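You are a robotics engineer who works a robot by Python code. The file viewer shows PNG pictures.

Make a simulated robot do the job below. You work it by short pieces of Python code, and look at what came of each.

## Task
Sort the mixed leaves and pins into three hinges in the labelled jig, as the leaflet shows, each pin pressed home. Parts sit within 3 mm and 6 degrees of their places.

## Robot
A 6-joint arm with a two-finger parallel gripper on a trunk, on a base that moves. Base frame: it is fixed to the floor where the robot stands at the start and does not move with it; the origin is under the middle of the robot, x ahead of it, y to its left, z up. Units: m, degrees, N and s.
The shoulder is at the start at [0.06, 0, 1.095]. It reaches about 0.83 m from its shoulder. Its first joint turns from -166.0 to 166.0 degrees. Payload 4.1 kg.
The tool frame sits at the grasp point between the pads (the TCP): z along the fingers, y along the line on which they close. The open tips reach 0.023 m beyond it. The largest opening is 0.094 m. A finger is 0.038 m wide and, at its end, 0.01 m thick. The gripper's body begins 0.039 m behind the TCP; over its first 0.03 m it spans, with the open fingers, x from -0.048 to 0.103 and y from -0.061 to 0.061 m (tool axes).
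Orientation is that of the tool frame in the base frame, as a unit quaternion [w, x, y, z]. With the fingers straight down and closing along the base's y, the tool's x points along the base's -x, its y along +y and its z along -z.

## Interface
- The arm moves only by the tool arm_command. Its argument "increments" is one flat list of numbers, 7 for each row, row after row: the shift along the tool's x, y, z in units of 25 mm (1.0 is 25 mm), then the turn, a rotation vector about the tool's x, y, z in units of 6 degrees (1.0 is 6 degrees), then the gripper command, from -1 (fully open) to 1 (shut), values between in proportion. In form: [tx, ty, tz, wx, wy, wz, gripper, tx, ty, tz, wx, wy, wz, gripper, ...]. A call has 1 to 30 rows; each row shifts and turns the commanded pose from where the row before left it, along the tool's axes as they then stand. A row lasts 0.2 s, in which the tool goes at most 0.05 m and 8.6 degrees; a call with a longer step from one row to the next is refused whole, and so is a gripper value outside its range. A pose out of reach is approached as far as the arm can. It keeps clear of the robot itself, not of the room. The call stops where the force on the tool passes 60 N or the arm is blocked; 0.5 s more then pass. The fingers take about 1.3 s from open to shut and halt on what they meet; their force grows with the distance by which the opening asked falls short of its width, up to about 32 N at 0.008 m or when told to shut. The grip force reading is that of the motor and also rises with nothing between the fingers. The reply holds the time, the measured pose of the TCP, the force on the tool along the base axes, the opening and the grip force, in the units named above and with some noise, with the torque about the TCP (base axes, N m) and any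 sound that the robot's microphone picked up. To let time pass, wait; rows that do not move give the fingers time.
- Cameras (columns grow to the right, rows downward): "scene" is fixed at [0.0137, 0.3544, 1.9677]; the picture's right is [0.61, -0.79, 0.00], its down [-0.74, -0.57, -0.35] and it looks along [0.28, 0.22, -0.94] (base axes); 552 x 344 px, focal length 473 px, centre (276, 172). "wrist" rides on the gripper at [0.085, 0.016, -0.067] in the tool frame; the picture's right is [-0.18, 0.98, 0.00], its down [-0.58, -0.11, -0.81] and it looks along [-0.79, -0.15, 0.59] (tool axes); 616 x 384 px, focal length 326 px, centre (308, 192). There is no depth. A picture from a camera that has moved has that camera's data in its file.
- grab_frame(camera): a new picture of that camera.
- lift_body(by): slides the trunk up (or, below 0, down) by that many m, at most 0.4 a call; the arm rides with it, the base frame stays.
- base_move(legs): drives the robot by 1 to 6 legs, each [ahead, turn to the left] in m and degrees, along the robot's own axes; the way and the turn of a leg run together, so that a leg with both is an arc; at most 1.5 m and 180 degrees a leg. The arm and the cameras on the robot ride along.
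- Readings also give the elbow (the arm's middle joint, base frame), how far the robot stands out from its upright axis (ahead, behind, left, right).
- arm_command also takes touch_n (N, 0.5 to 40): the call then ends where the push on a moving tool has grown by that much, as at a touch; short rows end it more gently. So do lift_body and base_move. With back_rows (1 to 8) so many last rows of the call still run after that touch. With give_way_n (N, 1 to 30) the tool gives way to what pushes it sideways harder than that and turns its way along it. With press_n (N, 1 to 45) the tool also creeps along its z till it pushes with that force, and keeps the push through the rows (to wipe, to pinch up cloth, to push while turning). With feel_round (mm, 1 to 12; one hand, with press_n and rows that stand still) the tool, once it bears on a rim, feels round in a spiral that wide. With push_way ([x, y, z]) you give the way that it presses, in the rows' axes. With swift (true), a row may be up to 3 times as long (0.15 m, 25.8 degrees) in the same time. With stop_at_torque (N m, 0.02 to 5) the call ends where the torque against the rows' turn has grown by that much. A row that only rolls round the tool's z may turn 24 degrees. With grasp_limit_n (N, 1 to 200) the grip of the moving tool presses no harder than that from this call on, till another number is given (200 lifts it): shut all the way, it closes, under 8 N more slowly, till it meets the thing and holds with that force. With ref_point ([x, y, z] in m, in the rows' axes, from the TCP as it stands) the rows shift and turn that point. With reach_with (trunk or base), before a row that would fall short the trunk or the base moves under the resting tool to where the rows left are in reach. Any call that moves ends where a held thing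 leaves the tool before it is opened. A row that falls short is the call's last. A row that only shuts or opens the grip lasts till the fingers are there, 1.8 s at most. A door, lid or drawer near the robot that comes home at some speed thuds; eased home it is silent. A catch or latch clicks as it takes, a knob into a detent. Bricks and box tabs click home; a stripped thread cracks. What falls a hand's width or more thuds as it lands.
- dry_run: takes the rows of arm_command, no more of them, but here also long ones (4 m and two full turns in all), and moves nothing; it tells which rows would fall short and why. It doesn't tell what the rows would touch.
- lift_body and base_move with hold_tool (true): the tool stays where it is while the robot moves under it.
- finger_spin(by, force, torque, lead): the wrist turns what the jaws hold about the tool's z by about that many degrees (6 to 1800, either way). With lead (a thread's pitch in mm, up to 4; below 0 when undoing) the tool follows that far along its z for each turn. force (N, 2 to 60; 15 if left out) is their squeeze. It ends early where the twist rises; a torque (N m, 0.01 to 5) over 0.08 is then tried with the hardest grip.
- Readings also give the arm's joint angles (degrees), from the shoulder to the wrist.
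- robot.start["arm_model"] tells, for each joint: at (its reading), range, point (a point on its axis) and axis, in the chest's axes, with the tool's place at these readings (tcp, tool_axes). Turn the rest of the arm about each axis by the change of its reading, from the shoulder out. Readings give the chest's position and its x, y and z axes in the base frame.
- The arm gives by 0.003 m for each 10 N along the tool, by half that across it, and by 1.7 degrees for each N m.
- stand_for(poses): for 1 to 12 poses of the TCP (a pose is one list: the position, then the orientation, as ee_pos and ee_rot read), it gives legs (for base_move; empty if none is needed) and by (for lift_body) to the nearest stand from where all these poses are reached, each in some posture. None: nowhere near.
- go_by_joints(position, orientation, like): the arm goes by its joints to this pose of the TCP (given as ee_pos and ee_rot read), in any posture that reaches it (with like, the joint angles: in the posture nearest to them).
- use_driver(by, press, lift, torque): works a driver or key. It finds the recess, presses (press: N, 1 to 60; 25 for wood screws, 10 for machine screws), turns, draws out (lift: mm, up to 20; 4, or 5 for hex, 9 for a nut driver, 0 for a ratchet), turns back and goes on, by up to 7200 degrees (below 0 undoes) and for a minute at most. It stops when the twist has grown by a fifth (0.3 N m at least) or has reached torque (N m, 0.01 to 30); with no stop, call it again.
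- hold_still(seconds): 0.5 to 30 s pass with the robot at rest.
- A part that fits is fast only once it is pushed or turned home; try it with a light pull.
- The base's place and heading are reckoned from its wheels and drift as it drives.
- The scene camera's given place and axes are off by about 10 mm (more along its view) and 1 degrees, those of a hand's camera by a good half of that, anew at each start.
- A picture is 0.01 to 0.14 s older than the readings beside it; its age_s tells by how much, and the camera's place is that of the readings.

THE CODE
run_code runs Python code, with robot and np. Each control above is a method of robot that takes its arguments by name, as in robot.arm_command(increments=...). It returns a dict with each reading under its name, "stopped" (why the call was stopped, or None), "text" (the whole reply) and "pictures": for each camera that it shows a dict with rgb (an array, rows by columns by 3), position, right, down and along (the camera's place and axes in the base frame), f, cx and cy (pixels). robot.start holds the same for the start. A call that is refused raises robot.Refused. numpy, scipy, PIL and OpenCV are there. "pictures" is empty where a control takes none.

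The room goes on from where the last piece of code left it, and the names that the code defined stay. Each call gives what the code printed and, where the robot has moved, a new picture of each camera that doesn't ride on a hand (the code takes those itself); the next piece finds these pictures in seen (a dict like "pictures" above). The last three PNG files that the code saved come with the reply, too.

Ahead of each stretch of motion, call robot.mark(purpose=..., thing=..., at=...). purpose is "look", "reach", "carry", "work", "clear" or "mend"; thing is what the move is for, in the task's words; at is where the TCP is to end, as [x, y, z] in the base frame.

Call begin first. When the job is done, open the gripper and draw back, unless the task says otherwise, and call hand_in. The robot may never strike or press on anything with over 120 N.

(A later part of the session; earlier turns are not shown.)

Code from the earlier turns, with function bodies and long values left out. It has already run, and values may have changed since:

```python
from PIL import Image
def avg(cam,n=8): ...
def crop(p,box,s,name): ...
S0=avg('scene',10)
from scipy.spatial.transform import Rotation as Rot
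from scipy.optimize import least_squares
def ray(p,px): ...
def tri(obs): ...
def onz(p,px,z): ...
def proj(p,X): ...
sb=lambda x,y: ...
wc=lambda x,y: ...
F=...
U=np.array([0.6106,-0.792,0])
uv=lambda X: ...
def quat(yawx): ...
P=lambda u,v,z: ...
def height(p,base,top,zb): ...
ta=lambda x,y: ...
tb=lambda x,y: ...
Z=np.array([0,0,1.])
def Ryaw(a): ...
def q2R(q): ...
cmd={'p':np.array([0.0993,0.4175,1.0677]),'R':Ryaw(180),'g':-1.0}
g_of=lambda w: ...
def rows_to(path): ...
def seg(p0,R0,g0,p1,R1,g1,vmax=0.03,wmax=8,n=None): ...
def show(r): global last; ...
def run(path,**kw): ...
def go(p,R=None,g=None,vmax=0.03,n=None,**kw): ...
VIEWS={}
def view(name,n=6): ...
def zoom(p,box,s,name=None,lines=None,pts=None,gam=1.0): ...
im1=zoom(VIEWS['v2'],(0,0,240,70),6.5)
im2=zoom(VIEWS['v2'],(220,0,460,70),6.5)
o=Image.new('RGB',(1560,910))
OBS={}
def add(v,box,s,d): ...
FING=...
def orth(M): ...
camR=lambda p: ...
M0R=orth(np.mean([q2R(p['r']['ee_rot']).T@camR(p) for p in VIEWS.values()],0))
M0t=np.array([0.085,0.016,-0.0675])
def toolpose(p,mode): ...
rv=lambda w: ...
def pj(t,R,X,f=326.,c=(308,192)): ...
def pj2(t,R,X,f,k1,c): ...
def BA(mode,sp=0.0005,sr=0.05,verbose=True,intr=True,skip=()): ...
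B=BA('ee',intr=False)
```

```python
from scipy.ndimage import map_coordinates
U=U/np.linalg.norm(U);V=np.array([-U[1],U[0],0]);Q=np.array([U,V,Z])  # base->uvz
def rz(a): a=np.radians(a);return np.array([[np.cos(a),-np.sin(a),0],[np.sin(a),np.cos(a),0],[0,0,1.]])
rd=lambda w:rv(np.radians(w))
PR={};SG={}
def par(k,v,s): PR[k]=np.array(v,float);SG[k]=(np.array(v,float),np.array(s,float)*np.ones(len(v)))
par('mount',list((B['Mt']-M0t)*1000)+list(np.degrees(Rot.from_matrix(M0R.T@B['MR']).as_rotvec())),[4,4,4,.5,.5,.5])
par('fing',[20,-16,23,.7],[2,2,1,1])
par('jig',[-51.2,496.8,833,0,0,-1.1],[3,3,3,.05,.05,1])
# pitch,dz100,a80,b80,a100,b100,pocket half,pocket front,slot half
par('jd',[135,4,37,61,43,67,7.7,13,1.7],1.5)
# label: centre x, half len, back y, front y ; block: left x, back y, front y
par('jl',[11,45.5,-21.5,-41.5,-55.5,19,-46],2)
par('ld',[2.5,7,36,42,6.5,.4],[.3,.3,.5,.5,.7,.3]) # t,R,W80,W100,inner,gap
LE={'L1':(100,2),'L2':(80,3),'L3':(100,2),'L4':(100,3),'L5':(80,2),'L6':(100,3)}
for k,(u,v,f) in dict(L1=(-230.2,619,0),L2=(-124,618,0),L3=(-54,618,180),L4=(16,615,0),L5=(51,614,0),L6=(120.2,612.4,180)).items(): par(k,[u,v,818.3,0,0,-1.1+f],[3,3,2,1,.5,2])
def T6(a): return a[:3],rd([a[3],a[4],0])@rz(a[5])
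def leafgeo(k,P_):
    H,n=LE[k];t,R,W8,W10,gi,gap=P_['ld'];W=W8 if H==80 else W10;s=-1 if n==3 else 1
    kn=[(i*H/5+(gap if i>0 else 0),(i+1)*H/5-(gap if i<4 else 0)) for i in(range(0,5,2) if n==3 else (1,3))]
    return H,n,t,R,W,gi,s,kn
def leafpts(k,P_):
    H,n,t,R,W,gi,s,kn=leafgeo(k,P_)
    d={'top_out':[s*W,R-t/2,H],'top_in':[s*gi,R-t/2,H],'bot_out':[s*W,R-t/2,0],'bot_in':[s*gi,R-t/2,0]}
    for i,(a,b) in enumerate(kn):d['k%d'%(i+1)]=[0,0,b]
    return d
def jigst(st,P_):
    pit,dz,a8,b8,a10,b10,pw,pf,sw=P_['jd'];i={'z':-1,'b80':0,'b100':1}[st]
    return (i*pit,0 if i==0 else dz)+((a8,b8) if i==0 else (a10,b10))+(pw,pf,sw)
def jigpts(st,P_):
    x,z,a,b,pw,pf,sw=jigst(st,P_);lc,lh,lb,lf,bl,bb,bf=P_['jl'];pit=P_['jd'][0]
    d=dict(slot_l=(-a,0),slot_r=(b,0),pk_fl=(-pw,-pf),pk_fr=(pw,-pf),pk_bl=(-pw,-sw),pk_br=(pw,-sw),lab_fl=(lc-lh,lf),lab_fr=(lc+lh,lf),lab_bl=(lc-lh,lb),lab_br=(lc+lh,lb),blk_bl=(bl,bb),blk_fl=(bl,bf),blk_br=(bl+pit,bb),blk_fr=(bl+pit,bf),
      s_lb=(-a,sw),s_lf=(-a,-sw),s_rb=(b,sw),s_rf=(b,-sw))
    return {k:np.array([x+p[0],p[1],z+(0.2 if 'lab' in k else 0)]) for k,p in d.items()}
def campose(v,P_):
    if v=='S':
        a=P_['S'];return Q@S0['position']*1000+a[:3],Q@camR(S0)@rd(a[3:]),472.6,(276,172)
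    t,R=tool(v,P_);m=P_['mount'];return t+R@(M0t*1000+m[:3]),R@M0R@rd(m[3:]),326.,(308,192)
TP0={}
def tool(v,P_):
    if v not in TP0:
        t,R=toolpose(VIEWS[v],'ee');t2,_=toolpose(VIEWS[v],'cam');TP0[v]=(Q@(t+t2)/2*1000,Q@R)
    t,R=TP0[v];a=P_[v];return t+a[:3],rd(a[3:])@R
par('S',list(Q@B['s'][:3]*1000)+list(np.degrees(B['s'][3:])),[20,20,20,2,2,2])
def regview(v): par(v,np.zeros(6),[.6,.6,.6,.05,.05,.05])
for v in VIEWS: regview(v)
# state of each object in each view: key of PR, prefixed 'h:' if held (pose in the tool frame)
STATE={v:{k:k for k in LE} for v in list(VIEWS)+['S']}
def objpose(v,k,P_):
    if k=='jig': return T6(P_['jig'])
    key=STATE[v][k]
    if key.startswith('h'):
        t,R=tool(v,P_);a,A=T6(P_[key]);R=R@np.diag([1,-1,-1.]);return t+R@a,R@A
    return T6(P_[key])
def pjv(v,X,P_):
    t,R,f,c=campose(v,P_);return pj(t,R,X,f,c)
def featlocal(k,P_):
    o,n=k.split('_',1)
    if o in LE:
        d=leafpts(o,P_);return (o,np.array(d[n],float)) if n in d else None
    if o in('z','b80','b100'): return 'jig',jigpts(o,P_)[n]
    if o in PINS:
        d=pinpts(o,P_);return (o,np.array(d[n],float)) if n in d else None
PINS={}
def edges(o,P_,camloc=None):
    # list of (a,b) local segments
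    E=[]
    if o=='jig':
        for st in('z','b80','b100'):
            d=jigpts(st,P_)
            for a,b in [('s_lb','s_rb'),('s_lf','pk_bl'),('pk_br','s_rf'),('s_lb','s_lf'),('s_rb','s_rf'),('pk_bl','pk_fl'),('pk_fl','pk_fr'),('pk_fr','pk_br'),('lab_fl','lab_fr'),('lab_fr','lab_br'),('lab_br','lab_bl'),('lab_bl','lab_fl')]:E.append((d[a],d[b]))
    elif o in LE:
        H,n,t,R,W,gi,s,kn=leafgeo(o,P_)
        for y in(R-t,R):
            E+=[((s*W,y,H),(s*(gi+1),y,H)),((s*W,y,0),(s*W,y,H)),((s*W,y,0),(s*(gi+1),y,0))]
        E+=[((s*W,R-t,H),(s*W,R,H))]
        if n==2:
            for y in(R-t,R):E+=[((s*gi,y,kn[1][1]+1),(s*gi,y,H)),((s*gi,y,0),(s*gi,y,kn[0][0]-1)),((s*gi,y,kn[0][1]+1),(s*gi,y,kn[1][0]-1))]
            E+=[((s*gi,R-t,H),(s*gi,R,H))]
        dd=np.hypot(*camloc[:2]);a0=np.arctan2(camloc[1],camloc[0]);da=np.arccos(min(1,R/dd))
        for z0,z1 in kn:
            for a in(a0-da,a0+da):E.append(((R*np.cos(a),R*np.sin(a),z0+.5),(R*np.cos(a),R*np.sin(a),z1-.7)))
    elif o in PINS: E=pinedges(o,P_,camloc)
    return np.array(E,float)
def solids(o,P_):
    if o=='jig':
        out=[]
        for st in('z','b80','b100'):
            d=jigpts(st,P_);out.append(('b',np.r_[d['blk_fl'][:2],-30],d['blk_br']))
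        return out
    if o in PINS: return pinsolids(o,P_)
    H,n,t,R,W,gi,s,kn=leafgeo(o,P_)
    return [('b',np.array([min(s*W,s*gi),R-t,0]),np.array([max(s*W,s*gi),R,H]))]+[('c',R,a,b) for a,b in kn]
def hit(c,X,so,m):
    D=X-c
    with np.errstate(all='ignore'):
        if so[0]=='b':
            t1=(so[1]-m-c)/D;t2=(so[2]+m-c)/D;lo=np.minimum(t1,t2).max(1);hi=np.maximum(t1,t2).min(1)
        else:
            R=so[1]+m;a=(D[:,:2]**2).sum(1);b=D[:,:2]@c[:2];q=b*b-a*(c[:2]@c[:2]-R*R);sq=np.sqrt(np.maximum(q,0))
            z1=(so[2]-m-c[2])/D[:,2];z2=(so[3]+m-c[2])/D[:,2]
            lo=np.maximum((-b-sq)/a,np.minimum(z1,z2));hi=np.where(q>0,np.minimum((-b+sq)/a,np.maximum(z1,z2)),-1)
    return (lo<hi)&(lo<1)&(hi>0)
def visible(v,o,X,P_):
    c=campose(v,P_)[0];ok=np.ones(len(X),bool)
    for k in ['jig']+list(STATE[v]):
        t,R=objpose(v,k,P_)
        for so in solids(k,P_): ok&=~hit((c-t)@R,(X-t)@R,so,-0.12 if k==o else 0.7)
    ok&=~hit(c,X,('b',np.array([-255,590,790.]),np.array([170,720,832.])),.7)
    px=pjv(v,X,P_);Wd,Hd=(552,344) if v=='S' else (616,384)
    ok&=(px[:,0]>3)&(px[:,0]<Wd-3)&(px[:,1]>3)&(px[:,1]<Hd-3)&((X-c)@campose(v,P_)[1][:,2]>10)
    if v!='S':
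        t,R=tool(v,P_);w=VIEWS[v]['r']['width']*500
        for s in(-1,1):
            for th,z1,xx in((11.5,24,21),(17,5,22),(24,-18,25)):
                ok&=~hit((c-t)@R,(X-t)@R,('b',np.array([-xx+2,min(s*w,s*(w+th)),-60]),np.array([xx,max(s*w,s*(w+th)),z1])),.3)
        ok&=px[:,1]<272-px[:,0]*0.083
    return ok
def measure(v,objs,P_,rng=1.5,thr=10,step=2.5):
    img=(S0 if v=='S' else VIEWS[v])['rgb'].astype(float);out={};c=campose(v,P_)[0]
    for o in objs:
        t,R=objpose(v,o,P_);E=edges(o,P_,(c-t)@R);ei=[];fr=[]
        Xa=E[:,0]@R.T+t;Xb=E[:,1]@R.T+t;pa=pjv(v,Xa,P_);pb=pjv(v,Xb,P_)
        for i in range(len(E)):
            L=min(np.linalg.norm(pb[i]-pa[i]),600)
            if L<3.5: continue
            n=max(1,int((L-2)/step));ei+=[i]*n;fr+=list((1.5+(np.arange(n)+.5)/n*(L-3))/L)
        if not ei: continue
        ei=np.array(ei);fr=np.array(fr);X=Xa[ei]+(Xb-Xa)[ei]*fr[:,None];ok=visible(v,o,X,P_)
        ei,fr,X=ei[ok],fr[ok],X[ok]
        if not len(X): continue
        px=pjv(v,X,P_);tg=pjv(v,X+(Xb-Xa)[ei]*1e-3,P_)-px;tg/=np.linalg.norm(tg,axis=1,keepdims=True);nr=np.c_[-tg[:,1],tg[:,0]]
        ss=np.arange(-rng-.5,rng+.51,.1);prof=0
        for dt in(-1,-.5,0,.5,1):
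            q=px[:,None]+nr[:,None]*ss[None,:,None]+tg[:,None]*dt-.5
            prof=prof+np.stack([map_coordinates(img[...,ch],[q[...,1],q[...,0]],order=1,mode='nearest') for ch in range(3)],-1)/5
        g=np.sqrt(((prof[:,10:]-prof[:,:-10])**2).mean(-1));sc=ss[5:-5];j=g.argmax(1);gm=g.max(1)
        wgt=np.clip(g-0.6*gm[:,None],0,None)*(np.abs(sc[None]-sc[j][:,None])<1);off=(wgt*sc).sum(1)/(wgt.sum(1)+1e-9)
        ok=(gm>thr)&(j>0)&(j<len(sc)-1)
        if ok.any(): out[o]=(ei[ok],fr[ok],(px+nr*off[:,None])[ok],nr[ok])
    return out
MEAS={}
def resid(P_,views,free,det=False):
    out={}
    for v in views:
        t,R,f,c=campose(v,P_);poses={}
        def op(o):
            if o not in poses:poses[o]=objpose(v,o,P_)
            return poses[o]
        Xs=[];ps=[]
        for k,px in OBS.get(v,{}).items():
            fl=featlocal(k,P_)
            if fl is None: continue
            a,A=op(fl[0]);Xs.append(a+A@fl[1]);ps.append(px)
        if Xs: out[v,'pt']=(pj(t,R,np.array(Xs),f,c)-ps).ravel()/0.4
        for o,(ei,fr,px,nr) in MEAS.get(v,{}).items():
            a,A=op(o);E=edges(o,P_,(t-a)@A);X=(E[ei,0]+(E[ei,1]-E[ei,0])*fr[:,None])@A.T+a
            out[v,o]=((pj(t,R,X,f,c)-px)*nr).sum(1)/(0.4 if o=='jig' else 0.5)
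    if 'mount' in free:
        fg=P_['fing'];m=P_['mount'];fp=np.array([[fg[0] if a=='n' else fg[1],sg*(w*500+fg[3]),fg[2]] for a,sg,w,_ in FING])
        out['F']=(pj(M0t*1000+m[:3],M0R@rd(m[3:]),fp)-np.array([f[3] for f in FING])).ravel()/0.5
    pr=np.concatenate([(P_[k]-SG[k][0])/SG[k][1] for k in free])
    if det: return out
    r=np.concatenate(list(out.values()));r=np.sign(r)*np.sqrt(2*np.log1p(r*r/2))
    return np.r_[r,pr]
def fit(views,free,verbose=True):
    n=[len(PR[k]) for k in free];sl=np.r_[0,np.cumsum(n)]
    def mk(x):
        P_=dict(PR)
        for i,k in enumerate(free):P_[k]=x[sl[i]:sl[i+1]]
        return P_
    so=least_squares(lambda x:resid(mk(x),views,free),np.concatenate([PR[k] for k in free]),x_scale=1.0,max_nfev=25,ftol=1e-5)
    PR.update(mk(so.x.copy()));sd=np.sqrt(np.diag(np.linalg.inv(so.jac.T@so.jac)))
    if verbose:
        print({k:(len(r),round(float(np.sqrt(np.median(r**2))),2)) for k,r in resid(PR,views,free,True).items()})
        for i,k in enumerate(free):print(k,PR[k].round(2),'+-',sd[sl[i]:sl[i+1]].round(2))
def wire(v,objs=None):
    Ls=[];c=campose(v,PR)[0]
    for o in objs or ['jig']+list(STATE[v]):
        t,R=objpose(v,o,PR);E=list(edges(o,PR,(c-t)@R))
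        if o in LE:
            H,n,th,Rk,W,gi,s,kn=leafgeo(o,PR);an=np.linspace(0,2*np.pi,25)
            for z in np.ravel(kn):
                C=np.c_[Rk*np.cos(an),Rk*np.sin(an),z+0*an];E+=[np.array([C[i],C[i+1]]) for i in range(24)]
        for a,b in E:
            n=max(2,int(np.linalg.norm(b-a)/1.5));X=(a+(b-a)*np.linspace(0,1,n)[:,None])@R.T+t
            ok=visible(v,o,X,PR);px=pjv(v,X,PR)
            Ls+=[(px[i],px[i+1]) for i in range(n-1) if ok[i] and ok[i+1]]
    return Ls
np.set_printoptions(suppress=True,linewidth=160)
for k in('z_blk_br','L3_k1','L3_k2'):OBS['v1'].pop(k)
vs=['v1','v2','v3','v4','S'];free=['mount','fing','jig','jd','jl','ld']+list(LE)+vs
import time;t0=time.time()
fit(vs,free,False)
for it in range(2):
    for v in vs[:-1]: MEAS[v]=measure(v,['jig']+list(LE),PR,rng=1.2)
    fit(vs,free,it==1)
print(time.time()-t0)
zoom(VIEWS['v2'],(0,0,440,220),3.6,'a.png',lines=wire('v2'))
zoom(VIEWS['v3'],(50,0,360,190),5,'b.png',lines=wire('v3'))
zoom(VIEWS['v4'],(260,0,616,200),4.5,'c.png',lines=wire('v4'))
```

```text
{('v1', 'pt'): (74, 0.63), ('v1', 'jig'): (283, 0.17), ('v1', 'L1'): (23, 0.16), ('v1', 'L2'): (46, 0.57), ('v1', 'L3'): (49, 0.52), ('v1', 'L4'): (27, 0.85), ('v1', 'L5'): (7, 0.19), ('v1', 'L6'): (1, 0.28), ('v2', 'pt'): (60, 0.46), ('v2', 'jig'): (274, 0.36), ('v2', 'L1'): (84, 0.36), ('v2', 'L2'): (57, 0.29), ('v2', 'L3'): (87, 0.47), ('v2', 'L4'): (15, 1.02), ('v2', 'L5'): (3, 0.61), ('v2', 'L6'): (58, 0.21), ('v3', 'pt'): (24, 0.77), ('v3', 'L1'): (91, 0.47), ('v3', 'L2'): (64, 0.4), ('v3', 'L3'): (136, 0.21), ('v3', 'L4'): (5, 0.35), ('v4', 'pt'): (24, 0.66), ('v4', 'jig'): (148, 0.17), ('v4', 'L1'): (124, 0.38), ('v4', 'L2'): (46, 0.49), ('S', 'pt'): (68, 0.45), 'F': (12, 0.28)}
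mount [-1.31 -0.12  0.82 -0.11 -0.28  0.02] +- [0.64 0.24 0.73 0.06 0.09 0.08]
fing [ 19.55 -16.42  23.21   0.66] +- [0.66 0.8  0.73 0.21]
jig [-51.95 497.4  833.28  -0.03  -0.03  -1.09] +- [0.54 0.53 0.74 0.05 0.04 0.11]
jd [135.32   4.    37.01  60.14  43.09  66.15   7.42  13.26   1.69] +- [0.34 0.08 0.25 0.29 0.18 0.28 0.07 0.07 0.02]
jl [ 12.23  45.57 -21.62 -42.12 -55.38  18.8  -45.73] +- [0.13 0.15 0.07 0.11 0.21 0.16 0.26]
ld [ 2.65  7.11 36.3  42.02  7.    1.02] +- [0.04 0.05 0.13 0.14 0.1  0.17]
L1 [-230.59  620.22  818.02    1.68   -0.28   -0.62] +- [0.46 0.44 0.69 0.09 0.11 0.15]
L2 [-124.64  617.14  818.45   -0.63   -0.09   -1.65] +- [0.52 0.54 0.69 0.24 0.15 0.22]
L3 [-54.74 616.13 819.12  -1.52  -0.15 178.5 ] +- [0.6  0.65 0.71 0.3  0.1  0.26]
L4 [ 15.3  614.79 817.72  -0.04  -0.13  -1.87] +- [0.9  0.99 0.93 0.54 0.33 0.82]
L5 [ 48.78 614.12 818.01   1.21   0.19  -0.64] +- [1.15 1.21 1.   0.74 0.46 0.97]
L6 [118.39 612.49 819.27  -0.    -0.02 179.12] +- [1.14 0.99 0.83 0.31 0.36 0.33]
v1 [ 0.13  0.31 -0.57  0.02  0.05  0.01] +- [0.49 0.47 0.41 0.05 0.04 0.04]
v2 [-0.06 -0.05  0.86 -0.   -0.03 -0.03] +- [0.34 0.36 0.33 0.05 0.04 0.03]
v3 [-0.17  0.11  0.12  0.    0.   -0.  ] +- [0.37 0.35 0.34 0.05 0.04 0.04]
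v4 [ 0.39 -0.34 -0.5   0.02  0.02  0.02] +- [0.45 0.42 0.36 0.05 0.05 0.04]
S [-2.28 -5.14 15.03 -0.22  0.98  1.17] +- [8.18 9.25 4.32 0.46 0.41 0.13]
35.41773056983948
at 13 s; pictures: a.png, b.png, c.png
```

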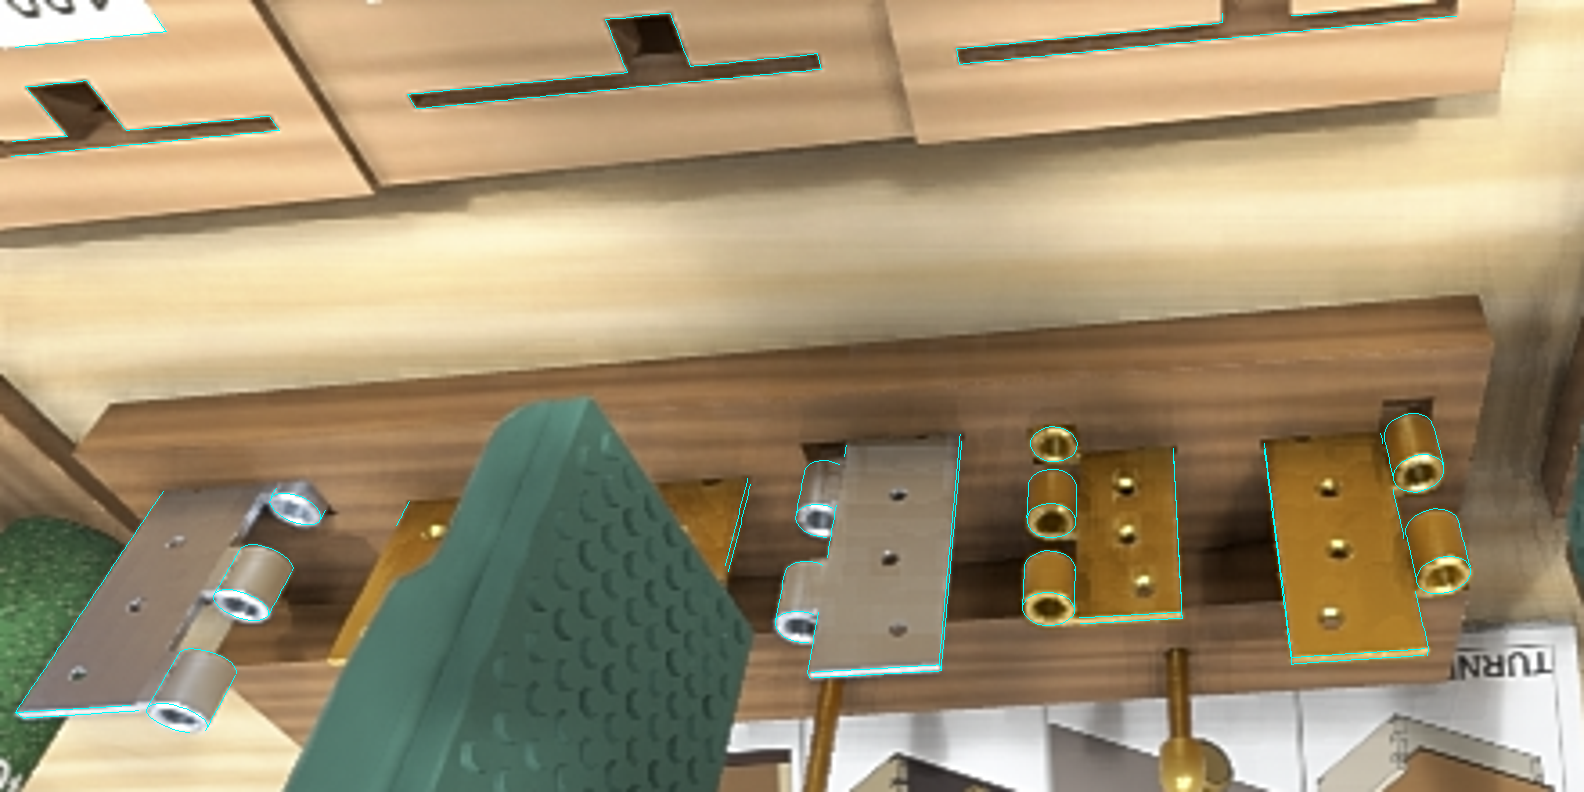

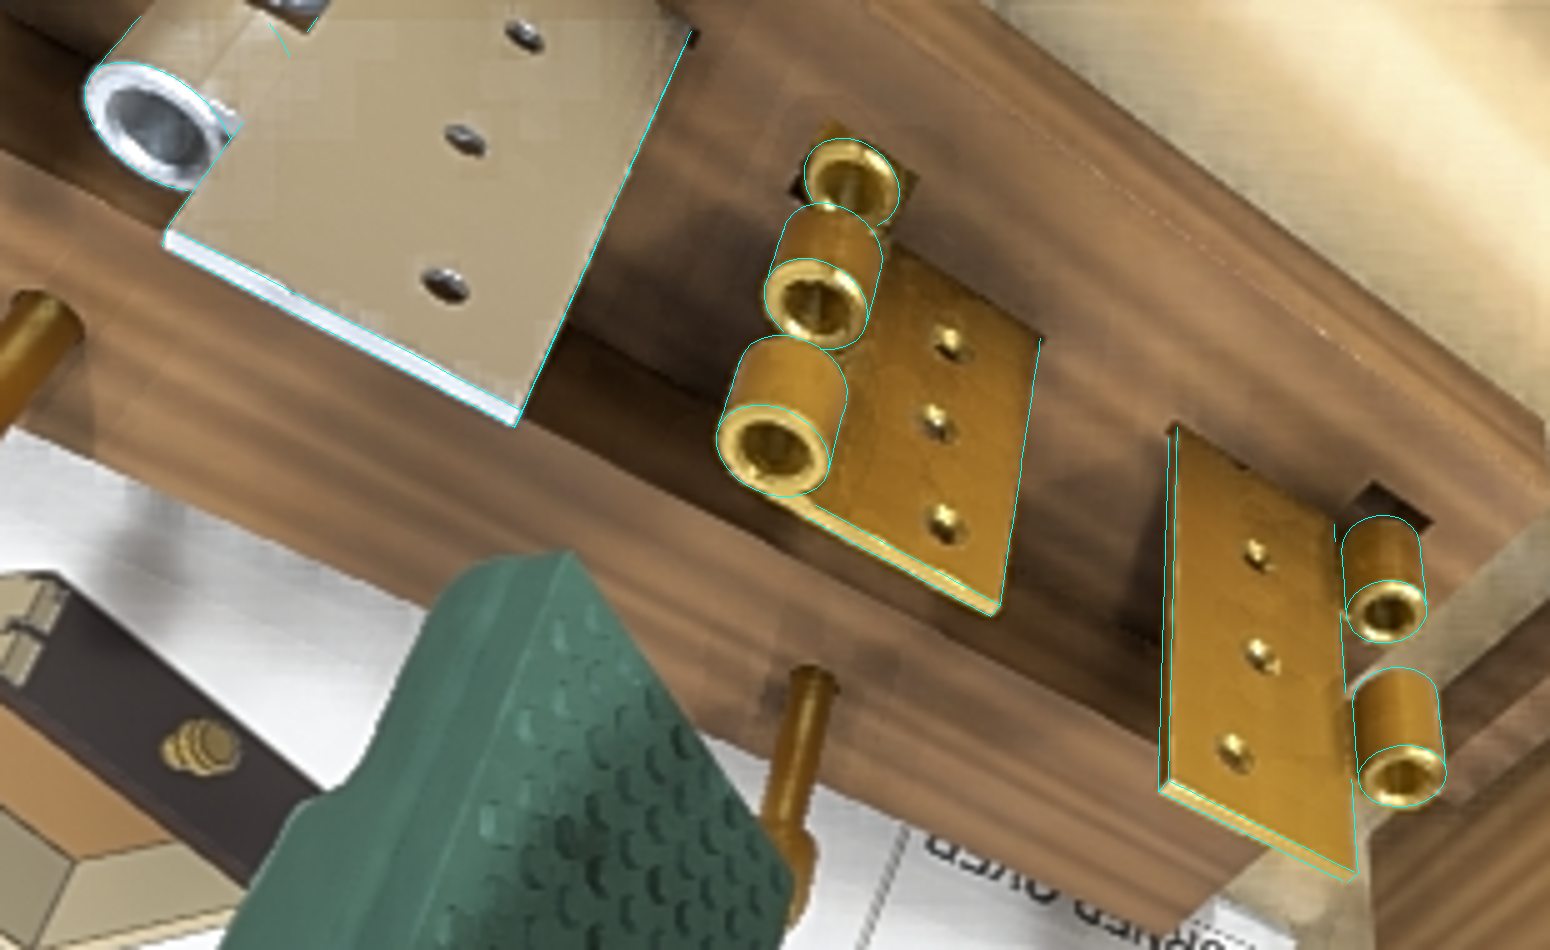

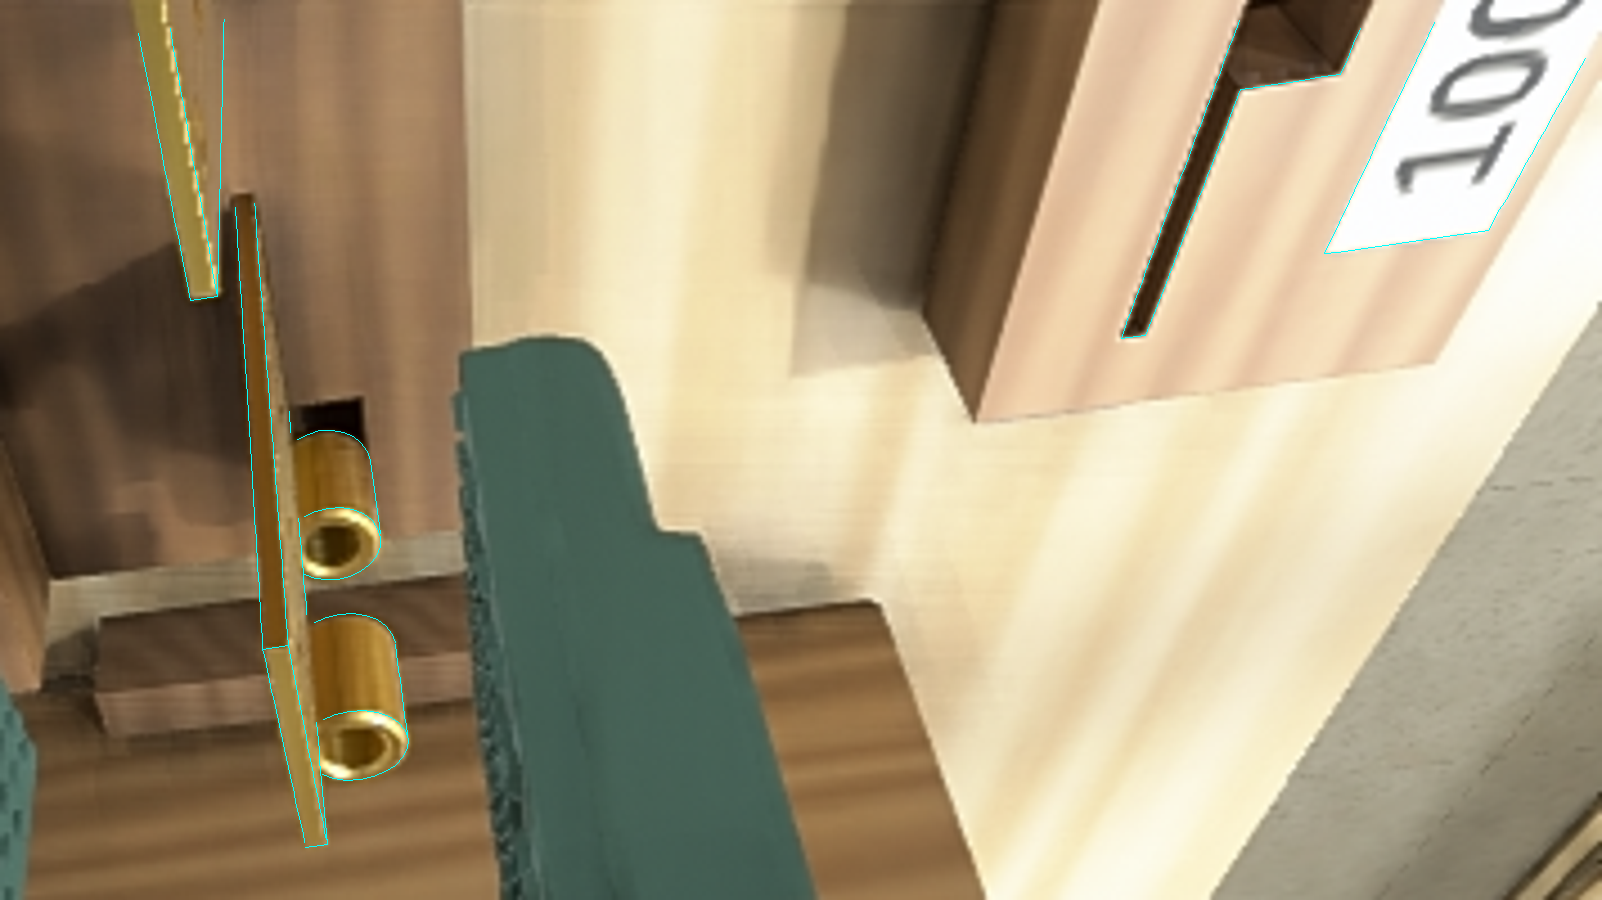

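```python
FLIP=np.diag([1,-1,-1.])
def Rt(yaw): return rz(yaw)@FLIP      # tool axes in uvz; yaw 0: tool x along +u
def cmd_for(t,R,v):
    t0,R0=tool(v,PR);p=VIEWS[v]
    return p['cmd_p']+Q.T@(t-t0)/1000, orth(Q.T@R@R0.T@Q@p['cmd_R'])
def cmd_nom(t,R): return Q.T@t/1000,Q.T@R
def lp(o,X,v=None):
    t,R=T6(PR[o]) if v is None else objpose(v,o,PR);return t+R@np.array(X,float)
curstate={k:k for k in LE}
def snap(v,objs,free=(),rngs=(4,2,1.2),views=None,verbose=True,new=True):
    if new:
        view(v);regview(v);STATE[v]=dict(curstate)
    for i,rg in enumerate(rngs):
        MEAS[v]=measure(v,objs,PR,rng=rg)
        fit(views or [v],[v]+list(free),verbose and i==len(rngs)-1)
    t,R=tool(v,PR);print('true tool',t.round(2),'tilt',np.degrees(Rot.from_matrix(R@FLIP@rz(-np.degrees(np.arctan2(R[1,0],R[0,0])))).as_rotvec())[:2].round(2),'yaw',round(np.degrees(np.arctan2(R[1,0],R[0,0])),2))
g=lp('L2',[-30,5.8,7]);g[2]=895.5;print(g,tool('v4',PR)[0])
p,R=cmd_for(g,Rt(-1.2),'v4')
r=go(p,R,g=g_of(0.022),vmax=0.02)
snap('v5',['jig','L1','L2'])
zoom(VIEWS['v5'],(0,0,616,300),2.5,'a.png',lines=wire('v5'))
```

```text
[-154.46815104  623.87748269  895.5       ] [-164.12430821  623.73208715  959.58569161]
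t 14.2 stop None uvz [-0.1542  0.6252  0.8961] err mm [-0.9  0.1  0.2] rot err [ 0.04 -0.01  0.15] F [ 0.4 -0.2  0.1] T [ 0.02  0.01 -0.01] w 0.0225 gf 0.1 []
v5 cam in tool [ 0.0842  0.016  -0.0674] [-0.1831  0.9831 -0.0007] [-0.7912 -0.147   0.5937]
{('v5', 'jig'): (115, 0.19), ('v5', 'L1'): (81, 0.34), ('v5', 'L2'): (73, 0.56)}
v5 [ 0.63 -0.2   0.05  0.05  0.01 -0.09] +- [0.1  0.03 0.1  0.03 0.04 0.03]
true tool [-153.96  624.98  896.03] tilt [-0.05 -0.07] yaw -1.22
at 14 s; pictures: scene, a.png
```

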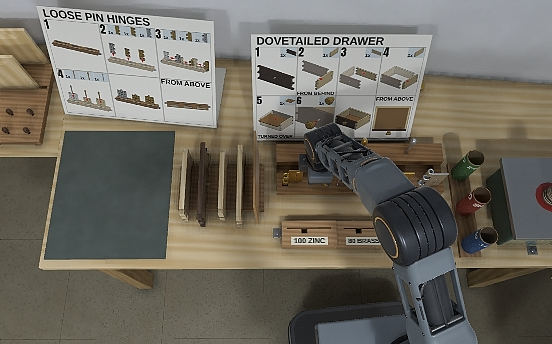

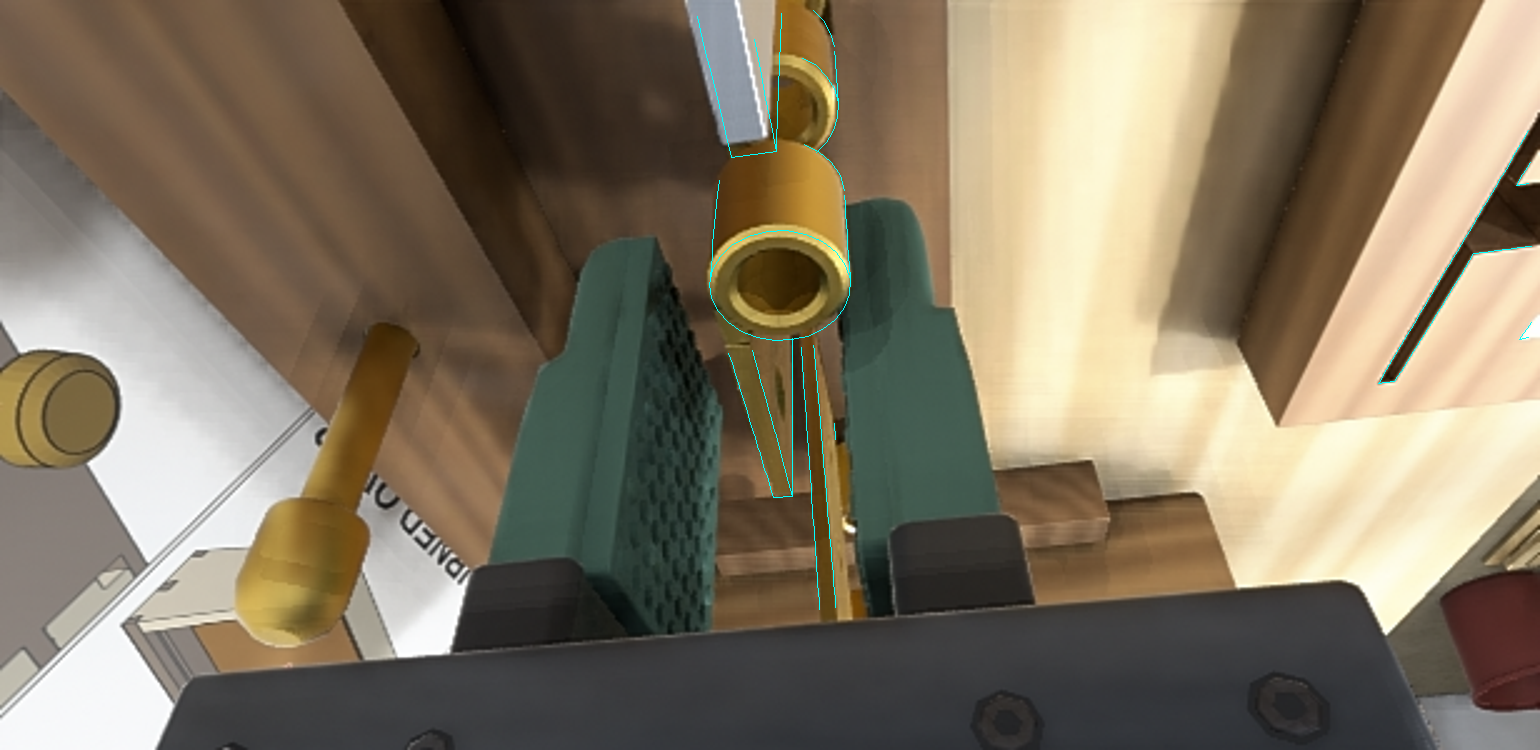

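```python
W2B=lambda d:Q.T@np.array(d,float)/1000
r=run([(cmd['p']+W2B([0,-0.7,0]),cmd['R'],g_of(0.012)),(cmd['p']+W2B([0,-0.7,0]),cmd['R'],1.0)])
view('v6');regview('v6');STATE['v6']=dict(curstate)
zoom(VIEWS['v6'],(0,0,616,300),2.5,'a.png',lines=wire('v6'))
```

```text
t 15.2 stop None uvz [-0.1554  0.6234  0.8966] err mm [-2.1 -1.1  0.7] rot err [ 0.04 -0.01  0.15] F [-0.5 -0.3  0.8] T [ 0.   -0.01 -0.03] w 0.0025 gf 32.3 []
v6 cam in tool [ 0.0852  0.0139 -0.0669] [-0.1827  0.9831  0.0004] [-0.7923 -0.1476  0.592 ]
at 15 s; pictures: scene, a.png
```

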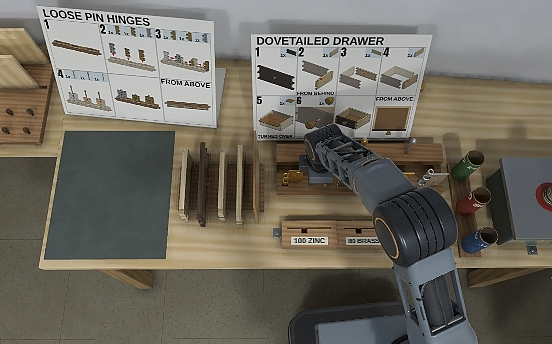

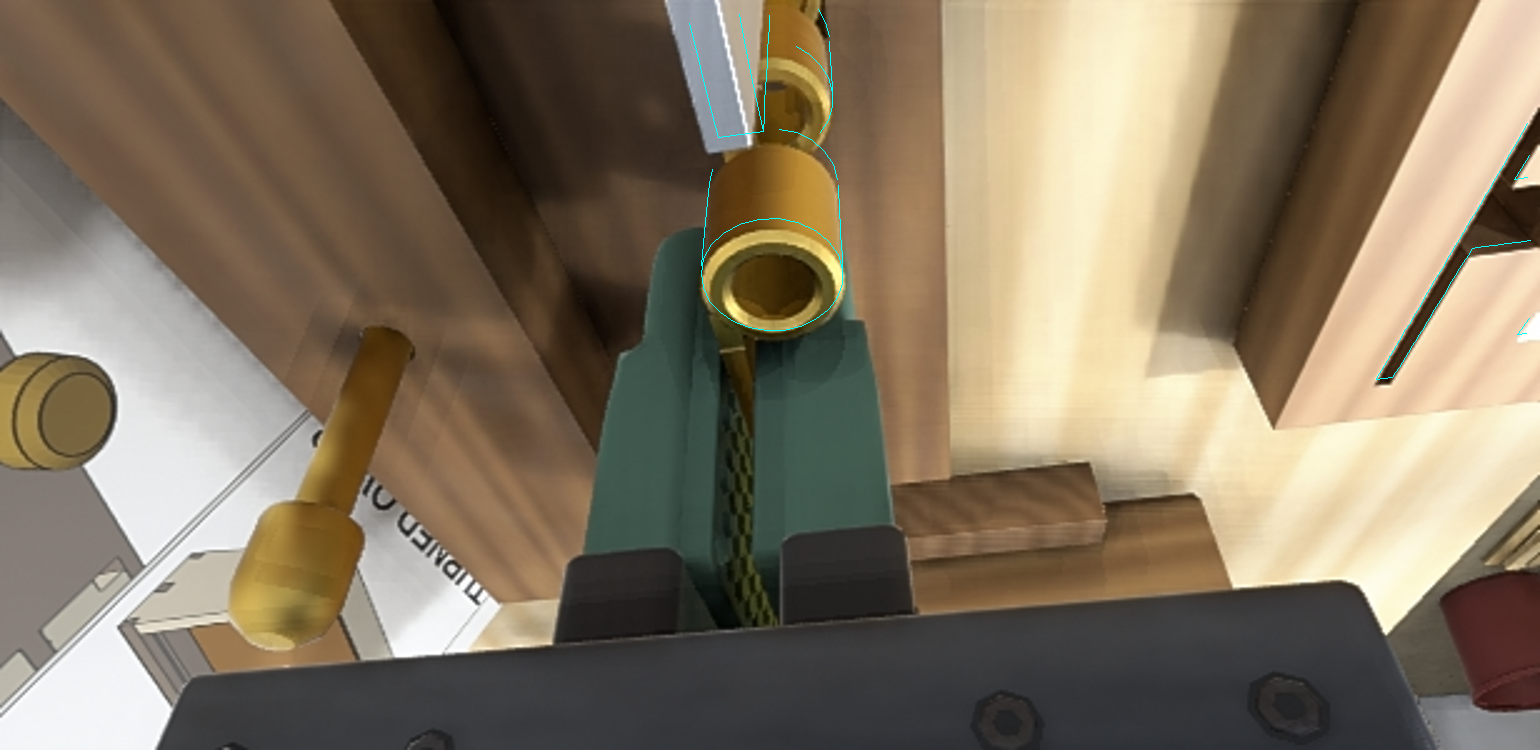

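```python
_edges0=edges
par('kd',[0.3,4.2,0.9],[.3,.5,.5]) # rim chamfer, bore radius, bore chamfer depth
def edges(o,P_,camloc=None):
    E=_edges0(o,P_,camloc)
    if o in LE:
        H,n,t,R,W,gi,s,kn=leafgeo(o,P_);ch,rb,db=P_['kd'];a0=np.arctan2(camloc[1],camloc[0]);X=[]
        def arc(r,z,a1,a2,n):
            an=a0+np.radians(np.linspace(a1,a2,n+1));r=r*(1+(an[1]-an[0])**2/12)
            C=np.c_[r*np.cos(an),r*np.sin(an),z+0*an];return np.stack([C[:-1],C[1:]],1)
        for z0,z1 in kn: X+=[arc(R-ch,z1,100,260,6),arc(R-ch,z0,-80,80,6)]
        E=np.concatenate([E]+X)
    return E
snap('v6',['jig','L1','L2'],new=False,rngs=(5,2,1.2))
for v in ['v1','v2','v3','v4','v5','v6']:
    t,R=tool(v,PR);p=VIEWS[v];b=lambda m:(Q@toolpose(p,m)[0]*1000-t).round(2)
    print(v,'ee-true',b('ee'),'cam-true',b('cam'),'cmd-true',b('cmd'))
```

```text
{('v6', 'jig'): (123, 0.13), ('v6', 'L2'): (48, 0.75)}
v6 [ 1.24 -0.24 -0.67 -0.01 -0.05  0.03] +- [0.11 0.03 0.12 0.04 0.04 0.03]
true tool [-154.06  624.14  895.65] tilt [-0.02 -0.03] yaw -1.08
v1 ee-true [-0.18 -0.48  0.1 ] cam-true [-0.08 -0.15  1.03] cmd-true [-0.31  0.5  -0.1 ]
v2 ee-true [ 0.59  0.11 -1.26] cam-true [-0.46 -0.01 -0.46] cmd-true [-0.96  0.07  0.94]
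v3 ee-true [ 0.21 -0.67  0.35] cam-true [ 0.14  0.46 -0.59] cmd-true [ 0.39 -1.2   0.15]
v4 ee-true [-0.3   0.41  0.11] cam-true [-0.49  0.28  0.89] cmd-true [1.12 1.3  0.41]
v5 ee-true [-0.27  0.26  0.07] cam-true [-0.99  0.14 -0.17] cmd-true [ 0.61  0.19 -0.11]
v6 ee-true [-1.36 -0.76  0.95] cam-true [-1.12  1.25  0.38] cmd-true [0.71 0.34 0.27]
at 15 s; pictures: none, as the robot has not moved
```

```python
def hold(o,v):
    t,R=tool(v,PR);R=R@FLIP;a,A=T6(PR[o]);x=R.T@(a-t);A=R.T@A
    yaw=np.degrees(np.arctan2(A[1,0],A[0,0]));w=np.degrees(Rot.from_matrix(A@rz(-yaw)).as_rotvec());yn=180*round(yaw/180)
    print('in hand from rack',x.round(2),w[:2].round(2),round(yaw,2))
    th,Rk=PR['ld'][:2];x[1]=-(Rk-th/2)*np.cos(np.radians(yn))
    par('h'+o,[x[0],x[1],x[2],0,w[1],yn],[.4,.4,.3,.25,.2,.4]);curstate[o]='h'+o
def jigT(st,dx=0,dy=0,dz=0):
    # leaf frame (knuckle axis, leaf bottom) with its bottom dz above the station's top
    x,z=jigst(st,PR)[:2];t,R=T6(PR['jig']);th,Rk=PR['ld'][:2]
    return t+R@np.array([x+dx,-(Rk-th/2)+dy,z+dz]),rz(PR['jig'][5])
def tool_for(o,T):
    a,A=T6(PR['h'+o]);R=T[1]@A.T;return T[0]-R@a,R@FLIP
def injig(o,v,st,X=(0,0,0)):
    t,R=jigT(st);return R.T@(lp(o,X,v)-t)
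hold('L2','v6')
t,R=tool_for('L2',jigT('b80',dz=4));print(t)
p,Rc=cmd_for(t,R,'v6')
robot.mark(purpose='carry',thing='three-knuckle 80 brass leaf',at=list(p-Z*0.019))
p0=cmd['p'].copy();R0=cmd['R']
path=[(p0+Z*0.006,R0,1.),(p0+Z*0.018,R0,1.),(p0+Z*0.03,R0,1.)]
path+=seg(path[-1][0],R0,1.,p+Z*0.008,Rc,1.,vmax=0.03)+[(p+Z*0.002,Rc,1.),(p,Rc,1.)]
r=run(path)
snap('v7',['jig','L2'],free=['hL2'])
for X in[(0,0,0),(-36,0,0),(0,0,80)]:print(injig('L2','v7','b80',X).round(2))
zoom(VIEWS['v7'],(0,0,616,300),2.5,'a.png',lines=wire('v7'))
zoom(VIEWS['v7'],(230,0,430,170),7,'b.png',lines=wire('v7'))
```

```text
in hand from rack [ 29.5   -6.42 -77.22] [-0.61 -0.07] -0.58
[-81.36287808 497.96598588 914.53471232]
t 17.7 stop None uvz [-0.0815  0.4968  0.915 ] err mm [-0.9 -1.5  0.2] rot err [ 0.02 -0.11  0.27] F [ 0.  -0.1 -1.3] T [-0.02 -0.01 -0.03] w 0.0022 gf 32.1 []
v7 cam in tool [ 0.0839  0.0152 -0.0677] [-0.1852  0.9828 -0.001 ] [-0.7924 -0.1488  0.5915]
{('v7', 'jig'): (87, 0.4), ('v7', 'L2'): (58, 0.47)}
v7 [ 2.54  0.65  0.83 -0.   -0.03  0.03] +- [0.2  0.08 0.3  0.05 0.05 0.04]
hL2 [ 29.65  -5.46 -77.05   0.2    0.01  -0.  ] +- [0.18 0.09 0.17 0.08 0.14 0.4 ]
true tool [-79.56 497.92 915.97] tilt [-0.09  0.05] yaw -1.11
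[1.98 0.18 5.62]
[-34.02   0.2    5.66]
[ 2.06  0.02 85.62]
at 18 s; pictures: scene, a.png, b.png
```

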